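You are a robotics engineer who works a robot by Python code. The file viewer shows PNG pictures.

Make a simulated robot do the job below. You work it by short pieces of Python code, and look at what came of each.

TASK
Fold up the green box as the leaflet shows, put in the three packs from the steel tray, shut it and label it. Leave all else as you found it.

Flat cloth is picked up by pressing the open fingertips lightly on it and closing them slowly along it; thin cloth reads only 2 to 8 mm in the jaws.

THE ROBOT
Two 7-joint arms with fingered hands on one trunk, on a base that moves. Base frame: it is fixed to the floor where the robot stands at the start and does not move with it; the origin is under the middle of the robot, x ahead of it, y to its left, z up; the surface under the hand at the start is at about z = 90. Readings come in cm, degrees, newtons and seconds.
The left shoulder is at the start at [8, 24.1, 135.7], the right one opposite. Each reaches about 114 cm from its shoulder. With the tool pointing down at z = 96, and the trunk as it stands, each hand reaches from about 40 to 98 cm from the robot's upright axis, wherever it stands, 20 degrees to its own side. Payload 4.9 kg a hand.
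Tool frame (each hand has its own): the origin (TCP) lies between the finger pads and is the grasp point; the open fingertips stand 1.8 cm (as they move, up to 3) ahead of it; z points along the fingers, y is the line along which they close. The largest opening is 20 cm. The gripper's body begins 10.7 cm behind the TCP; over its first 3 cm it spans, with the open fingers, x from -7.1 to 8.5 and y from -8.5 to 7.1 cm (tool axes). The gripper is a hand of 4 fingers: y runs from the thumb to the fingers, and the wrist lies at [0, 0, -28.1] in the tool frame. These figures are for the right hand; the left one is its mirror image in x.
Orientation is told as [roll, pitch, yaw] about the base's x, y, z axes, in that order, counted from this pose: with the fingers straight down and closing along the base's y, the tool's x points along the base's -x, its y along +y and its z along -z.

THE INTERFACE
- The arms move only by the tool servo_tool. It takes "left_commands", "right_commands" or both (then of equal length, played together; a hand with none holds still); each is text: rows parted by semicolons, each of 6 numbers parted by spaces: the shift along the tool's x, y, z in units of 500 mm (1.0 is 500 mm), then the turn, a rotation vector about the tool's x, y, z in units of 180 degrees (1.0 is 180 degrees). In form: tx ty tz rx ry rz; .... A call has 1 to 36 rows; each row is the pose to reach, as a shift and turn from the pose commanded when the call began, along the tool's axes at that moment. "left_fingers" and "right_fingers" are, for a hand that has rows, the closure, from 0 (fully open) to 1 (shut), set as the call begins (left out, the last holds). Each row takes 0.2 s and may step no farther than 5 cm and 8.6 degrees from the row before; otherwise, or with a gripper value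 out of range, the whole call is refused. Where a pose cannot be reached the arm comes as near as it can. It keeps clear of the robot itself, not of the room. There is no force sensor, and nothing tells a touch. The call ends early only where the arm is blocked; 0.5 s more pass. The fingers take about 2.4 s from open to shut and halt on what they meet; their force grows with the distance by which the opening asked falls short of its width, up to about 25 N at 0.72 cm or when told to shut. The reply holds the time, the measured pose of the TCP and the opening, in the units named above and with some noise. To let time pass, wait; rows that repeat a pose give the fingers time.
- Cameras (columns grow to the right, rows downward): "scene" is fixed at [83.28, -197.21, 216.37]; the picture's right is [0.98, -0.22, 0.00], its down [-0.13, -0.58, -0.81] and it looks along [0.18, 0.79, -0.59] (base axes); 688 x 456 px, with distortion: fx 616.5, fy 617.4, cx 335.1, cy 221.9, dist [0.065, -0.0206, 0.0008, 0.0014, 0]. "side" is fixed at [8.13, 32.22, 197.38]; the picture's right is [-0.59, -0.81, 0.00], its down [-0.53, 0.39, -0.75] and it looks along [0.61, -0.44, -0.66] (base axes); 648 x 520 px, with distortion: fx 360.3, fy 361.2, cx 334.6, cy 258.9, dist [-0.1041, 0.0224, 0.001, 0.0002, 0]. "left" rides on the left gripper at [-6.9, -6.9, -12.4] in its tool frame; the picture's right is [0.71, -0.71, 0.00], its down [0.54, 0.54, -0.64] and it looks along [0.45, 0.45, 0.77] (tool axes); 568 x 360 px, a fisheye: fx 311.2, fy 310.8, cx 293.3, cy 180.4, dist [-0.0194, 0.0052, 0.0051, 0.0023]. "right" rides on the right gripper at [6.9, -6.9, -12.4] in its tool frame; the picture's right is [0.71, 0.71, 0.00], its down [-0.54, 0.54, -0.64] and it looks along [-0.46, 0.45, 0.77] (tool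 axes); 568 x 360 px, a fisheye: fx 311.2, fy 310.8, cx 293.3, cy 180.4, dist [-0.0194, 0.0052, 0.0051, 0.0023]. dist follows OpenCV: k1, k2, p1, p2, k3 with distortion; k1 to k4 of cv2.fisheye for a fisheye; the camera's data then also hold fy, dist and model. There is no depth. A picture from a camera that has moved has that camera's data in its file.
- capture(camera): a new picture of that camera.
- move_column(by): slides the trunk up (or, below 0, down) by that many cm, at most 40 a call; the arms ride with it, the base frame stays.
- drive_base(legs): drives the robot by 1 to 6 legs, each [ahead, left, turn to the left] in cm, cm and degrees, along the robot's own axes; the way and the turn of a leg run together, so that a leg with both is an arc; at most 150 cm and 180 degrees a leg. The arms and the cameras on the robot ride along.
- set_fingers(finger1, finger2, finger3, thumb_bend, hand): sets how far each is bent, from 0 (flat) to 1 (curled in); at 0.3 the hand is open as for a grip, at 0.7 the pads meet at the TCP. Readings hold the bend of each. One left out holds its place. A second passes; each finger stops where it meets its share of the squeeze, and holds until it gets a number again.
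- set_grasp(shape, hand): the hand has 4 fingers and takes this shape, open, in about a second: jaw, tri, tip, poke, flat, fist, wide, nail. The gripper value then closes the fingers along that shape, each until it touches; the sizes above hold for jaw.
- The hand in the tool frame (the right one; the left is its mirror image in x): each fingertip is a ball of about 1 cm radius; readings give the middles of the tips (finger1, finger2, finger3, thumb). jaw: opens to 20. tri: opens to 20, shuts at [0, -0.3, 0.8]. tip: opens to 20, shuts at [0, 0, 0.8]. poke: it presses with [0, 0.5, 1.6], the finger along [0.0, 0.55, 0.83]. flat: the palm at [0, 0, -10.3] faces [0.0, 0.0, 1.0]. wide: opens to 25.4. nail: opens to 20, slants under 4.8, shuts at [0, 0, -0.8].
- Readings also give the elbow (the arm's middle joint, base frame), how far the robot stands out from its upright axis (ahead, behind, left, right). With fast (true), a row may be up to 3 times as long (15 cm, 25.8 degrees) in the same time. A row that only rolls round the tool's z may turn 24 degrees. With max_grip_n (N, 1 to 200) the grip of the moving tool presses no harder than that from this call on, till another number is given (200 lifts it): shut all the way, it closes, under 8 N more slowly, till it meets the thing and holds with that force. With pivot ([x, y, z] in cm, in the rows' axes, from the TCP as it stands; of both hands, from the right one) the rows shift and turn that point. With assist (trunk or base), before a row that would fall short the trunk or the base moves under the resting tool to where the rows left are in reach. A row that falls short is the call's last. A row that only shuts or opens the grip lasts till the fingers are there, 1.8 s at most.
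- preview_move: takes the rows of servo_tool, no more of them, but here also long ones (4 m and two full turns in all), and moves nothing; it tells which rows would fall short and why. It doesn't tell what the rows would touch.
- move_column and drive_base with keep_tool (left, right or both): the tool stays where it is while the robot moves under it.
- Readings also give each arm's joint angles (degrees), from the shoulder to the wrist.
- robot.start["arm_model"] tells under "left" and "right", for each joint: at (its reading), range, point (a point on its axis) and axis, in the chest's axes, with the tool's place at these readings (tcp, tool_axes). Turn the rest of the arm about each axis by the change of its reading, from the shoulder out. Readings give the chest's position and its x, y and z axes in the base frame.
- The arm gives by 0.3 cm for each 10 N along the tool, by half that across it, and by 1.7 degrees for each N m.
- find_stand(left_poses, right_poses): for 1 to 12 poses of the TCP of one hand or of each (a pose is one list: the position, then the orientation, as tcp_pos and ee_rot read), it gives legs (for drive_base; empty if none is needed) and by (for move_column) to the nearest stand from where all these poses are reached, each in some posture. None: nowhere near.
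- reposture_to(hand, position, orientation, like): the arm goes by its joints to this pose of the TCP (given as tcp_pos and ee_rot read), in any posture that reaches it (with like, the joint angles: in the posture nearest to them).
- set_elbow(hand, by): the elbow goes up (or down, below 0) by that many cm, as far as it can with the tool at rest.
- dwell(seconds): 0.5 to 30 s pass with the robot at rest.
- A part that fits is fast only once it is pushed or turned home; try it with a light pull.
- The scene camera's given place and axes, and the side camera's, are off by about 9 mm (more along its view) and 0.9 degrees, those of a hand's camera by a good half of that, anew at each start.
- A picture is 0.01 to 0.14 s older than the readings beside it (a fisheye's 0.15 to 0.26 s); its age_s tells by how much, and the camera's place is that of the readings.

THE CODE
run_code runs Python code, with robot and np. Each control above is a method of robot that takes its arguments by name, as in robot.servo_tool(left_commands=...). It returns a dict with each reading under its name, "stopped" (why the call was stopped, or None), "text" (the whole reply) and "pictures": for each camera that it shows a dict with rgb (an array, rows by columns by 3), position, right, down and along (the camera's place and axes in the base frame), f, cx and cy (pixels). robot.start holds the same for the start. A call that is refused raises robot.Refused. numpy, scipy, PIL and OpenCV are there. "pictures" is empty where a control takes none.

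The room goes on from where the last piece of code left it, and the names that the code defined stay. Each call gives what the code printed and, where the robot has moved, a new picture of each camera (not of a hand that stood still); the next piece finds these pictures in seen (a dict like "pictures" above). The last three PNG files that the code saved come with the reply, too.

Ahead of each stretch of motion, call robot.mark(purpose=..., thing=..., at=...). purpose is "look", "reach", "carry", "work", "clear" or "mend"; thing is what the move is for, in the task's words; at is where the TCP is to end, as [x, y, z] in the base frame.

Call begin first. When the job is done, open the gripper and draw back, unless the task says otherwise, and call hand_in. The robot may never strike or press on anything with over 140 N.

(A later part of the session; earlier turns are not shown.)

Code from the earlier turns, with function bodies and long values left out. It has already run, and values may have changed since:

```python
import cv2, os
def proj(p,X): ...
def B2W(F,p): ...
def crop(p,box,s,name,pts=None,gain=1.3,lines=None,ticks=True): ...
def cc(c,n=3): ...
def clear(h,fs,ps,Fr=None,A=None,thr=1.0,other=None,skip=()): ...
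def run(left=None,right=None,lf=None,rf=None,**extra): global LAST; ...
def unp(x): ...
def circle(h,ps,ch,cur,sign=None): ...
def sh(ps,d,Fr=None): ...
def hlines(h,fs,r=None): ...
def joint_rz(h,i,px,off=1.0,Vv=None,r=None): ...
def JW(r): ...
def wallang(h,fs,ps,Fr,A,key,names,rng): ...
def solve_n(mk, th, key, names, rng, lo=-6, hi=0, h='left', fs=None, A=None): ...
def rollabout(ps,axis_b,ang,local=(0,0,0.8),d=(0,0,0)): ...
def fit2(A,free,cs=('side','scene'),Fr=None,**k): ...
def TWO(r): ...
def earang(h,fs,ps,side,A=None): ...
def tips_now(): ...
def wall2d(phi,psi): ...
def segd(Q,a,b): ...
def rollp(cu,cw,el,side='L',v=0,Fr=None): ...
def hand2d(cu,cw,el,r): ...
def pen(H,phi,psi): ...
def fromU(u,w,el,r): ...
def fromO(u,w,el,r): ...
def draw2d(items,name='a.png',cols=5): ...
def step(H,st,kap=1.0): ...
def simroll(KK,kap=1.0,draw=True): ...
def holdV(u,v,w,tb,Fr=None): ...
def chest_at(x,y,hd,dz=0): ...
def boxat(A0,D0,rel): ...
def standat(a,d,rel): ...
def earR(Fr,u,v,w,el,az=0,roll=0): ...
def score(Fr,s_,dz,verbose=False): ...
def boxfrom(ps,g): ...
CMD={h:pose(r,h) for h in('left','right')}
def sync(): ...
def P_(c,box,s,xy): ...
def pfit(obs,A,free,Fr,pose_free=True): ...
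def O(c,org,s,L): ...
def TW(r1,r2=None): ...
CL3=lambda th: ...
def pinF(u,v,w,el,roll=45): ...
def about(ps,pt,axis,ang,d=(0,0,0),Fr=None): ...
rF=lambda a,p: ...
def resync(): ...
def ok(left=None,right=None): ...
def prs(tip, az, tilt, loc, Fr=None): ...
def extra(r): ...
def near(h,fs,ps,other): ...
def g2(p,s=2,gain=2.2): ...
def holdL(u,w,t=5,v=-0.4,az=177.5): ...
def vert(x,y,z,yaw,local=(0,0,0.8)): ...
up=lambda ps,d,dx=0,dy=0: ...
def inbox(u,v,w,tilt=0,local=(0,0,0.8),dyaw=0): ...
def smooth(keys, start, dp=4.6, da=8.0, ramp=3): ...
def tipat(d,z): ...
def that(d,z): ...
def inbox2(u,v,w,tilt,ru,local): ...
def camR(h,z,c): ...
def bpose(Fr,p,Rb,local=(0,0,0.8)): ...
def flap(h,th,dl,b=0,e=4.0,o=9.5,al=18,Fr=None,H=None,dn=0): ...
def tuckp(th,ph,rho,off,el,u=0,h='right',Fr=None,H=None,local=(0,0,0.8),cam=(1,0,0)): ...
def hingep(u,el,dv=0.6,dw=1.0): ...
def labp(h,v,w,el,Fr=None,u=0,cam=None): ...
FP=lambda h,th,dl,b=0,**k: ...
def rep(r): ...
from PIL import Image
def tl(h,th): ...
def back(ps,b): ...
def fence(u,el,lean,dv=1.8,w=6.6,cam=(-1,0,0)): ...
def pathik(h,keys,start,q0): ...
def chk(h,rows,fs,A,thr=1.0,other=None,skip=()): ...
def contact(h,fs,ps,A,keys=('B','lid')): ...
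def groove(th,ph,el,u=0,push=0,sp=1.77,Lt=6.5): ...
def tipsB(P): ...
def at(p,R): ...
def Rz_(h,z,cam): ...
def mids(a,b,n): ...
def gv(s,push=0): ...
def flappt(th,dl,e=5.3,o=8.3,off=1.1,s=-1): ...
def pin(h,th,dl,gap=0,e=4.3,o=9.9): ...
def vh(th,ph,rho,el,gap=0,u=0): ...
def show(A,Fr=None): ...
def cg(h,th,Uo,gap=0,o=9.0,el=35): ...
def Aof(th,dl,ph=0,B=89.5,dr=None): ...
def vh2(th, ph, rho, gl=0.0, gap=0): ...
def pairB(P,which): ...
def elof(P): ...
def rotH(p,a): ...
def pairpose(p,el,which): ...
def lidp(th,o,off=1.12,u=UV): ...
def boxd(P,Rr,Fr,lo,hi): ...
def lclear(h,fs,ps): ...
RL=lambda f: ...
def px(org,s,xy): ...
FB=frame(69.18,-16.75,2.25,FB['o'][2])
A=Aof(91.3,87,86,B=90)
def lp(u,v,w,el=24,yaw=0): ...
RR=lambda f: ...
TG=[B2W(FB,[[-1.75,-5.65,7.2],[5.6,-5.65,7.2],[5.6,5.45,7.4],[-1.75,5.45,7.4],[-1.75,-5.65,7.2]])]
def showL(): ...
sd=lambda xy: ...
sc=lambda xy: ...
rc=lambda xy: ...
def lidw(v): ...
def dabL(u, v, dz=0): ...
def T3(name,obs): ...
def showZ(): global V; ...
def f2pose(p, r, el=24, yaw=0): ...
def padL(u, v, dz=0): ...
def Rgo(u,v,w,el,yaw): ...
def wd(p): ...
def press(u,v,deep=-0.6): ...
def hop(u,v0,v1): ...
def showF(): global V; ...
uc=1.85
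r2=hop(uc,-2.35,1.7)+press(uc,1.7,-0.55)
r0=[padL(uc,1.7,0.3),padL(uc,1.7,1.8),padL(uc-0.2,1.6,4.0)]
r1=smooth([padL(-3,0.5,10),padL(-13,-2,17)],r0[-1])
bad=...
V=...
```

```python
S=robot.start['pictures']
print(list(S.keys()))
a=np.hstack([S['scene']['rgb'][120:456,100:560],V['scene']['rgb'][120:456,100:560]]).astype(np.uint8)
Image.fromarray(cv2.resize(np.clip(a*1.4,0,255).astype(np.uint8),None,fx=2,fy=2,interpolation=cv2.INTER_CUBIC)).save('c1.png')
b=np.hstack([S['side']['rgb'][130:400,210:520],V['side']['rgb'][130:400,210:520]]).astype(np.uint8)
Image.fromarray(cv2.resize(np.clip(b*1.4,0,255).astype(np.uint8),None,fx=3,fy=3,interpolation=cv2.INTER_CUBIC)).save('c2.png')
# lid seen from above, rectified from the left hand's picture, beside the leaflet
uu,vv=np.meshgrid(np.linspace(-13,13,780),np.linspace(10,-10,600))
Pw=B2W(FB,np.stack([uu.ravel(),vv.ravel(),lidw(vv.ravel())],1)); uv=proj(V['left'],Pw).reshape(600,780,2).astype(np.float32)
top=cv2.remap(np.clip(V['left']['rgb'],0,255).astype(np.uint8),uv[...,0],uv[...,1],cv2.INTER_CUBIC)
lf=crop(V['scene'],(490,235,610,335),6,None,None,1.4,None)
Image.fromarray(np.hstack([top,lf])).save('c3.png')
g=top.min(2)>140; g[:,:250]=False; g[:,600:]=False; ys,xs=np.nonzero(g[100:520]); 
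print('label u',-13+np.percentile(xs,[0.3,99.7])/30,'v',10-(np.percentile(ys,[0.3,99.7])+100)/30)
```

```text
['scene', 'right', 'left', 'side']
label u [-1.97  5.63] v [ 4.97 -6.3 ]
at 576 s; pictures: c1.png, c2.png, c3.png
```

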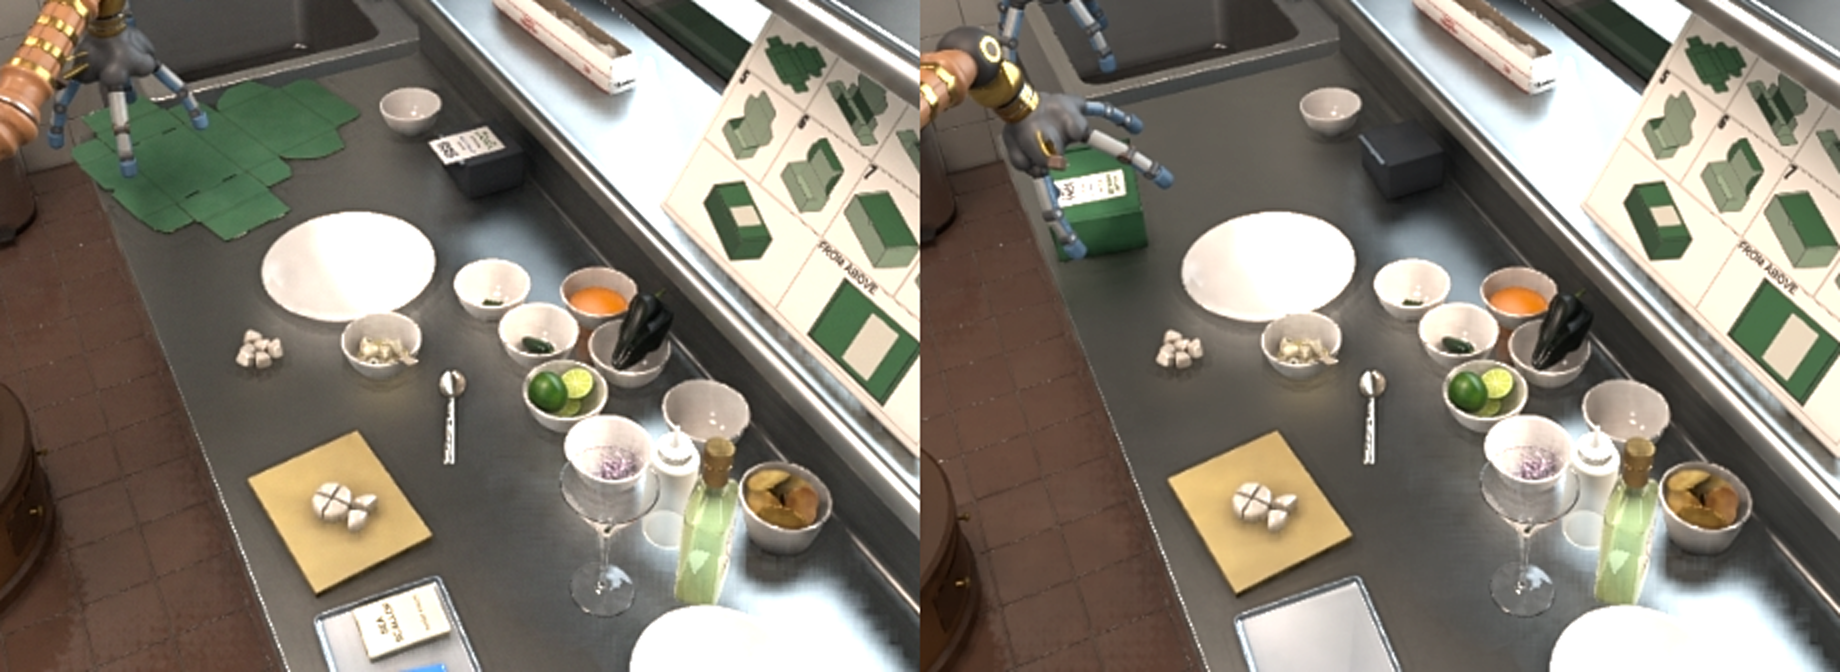

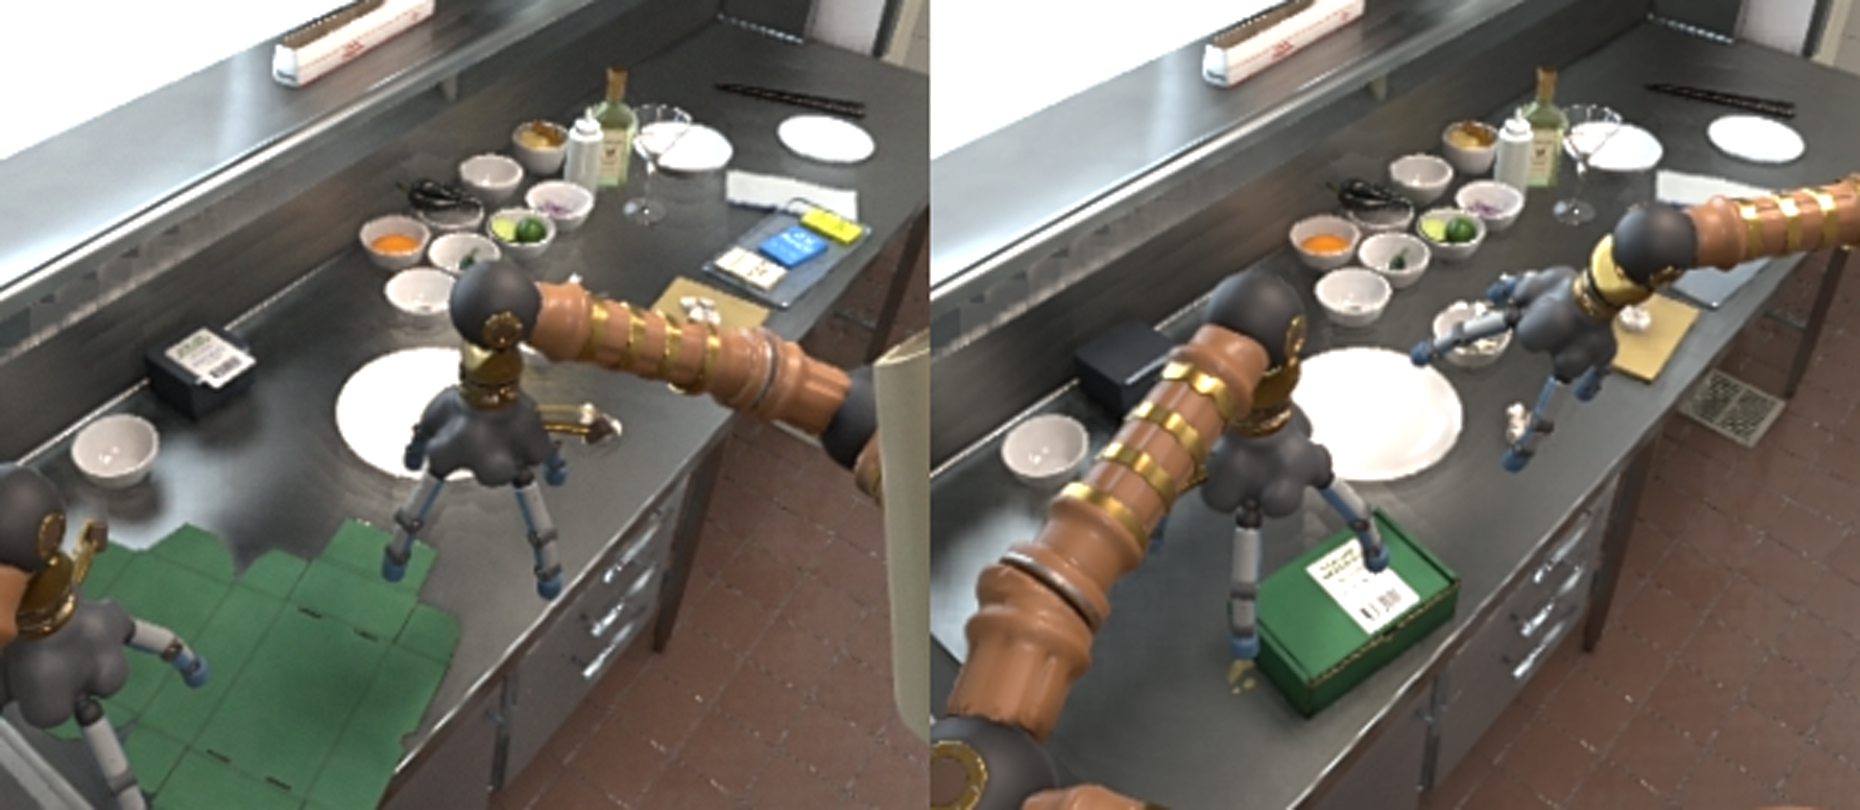

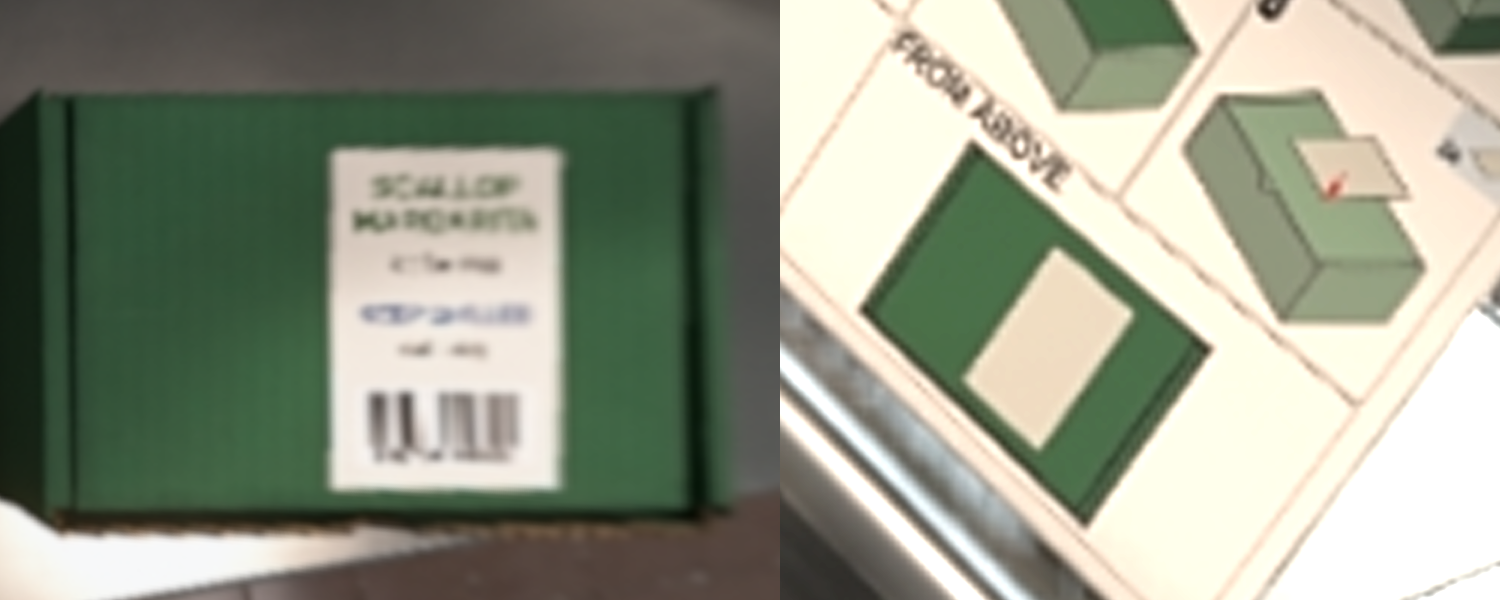

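Request:
hand_in()

```text
Handed in.
```

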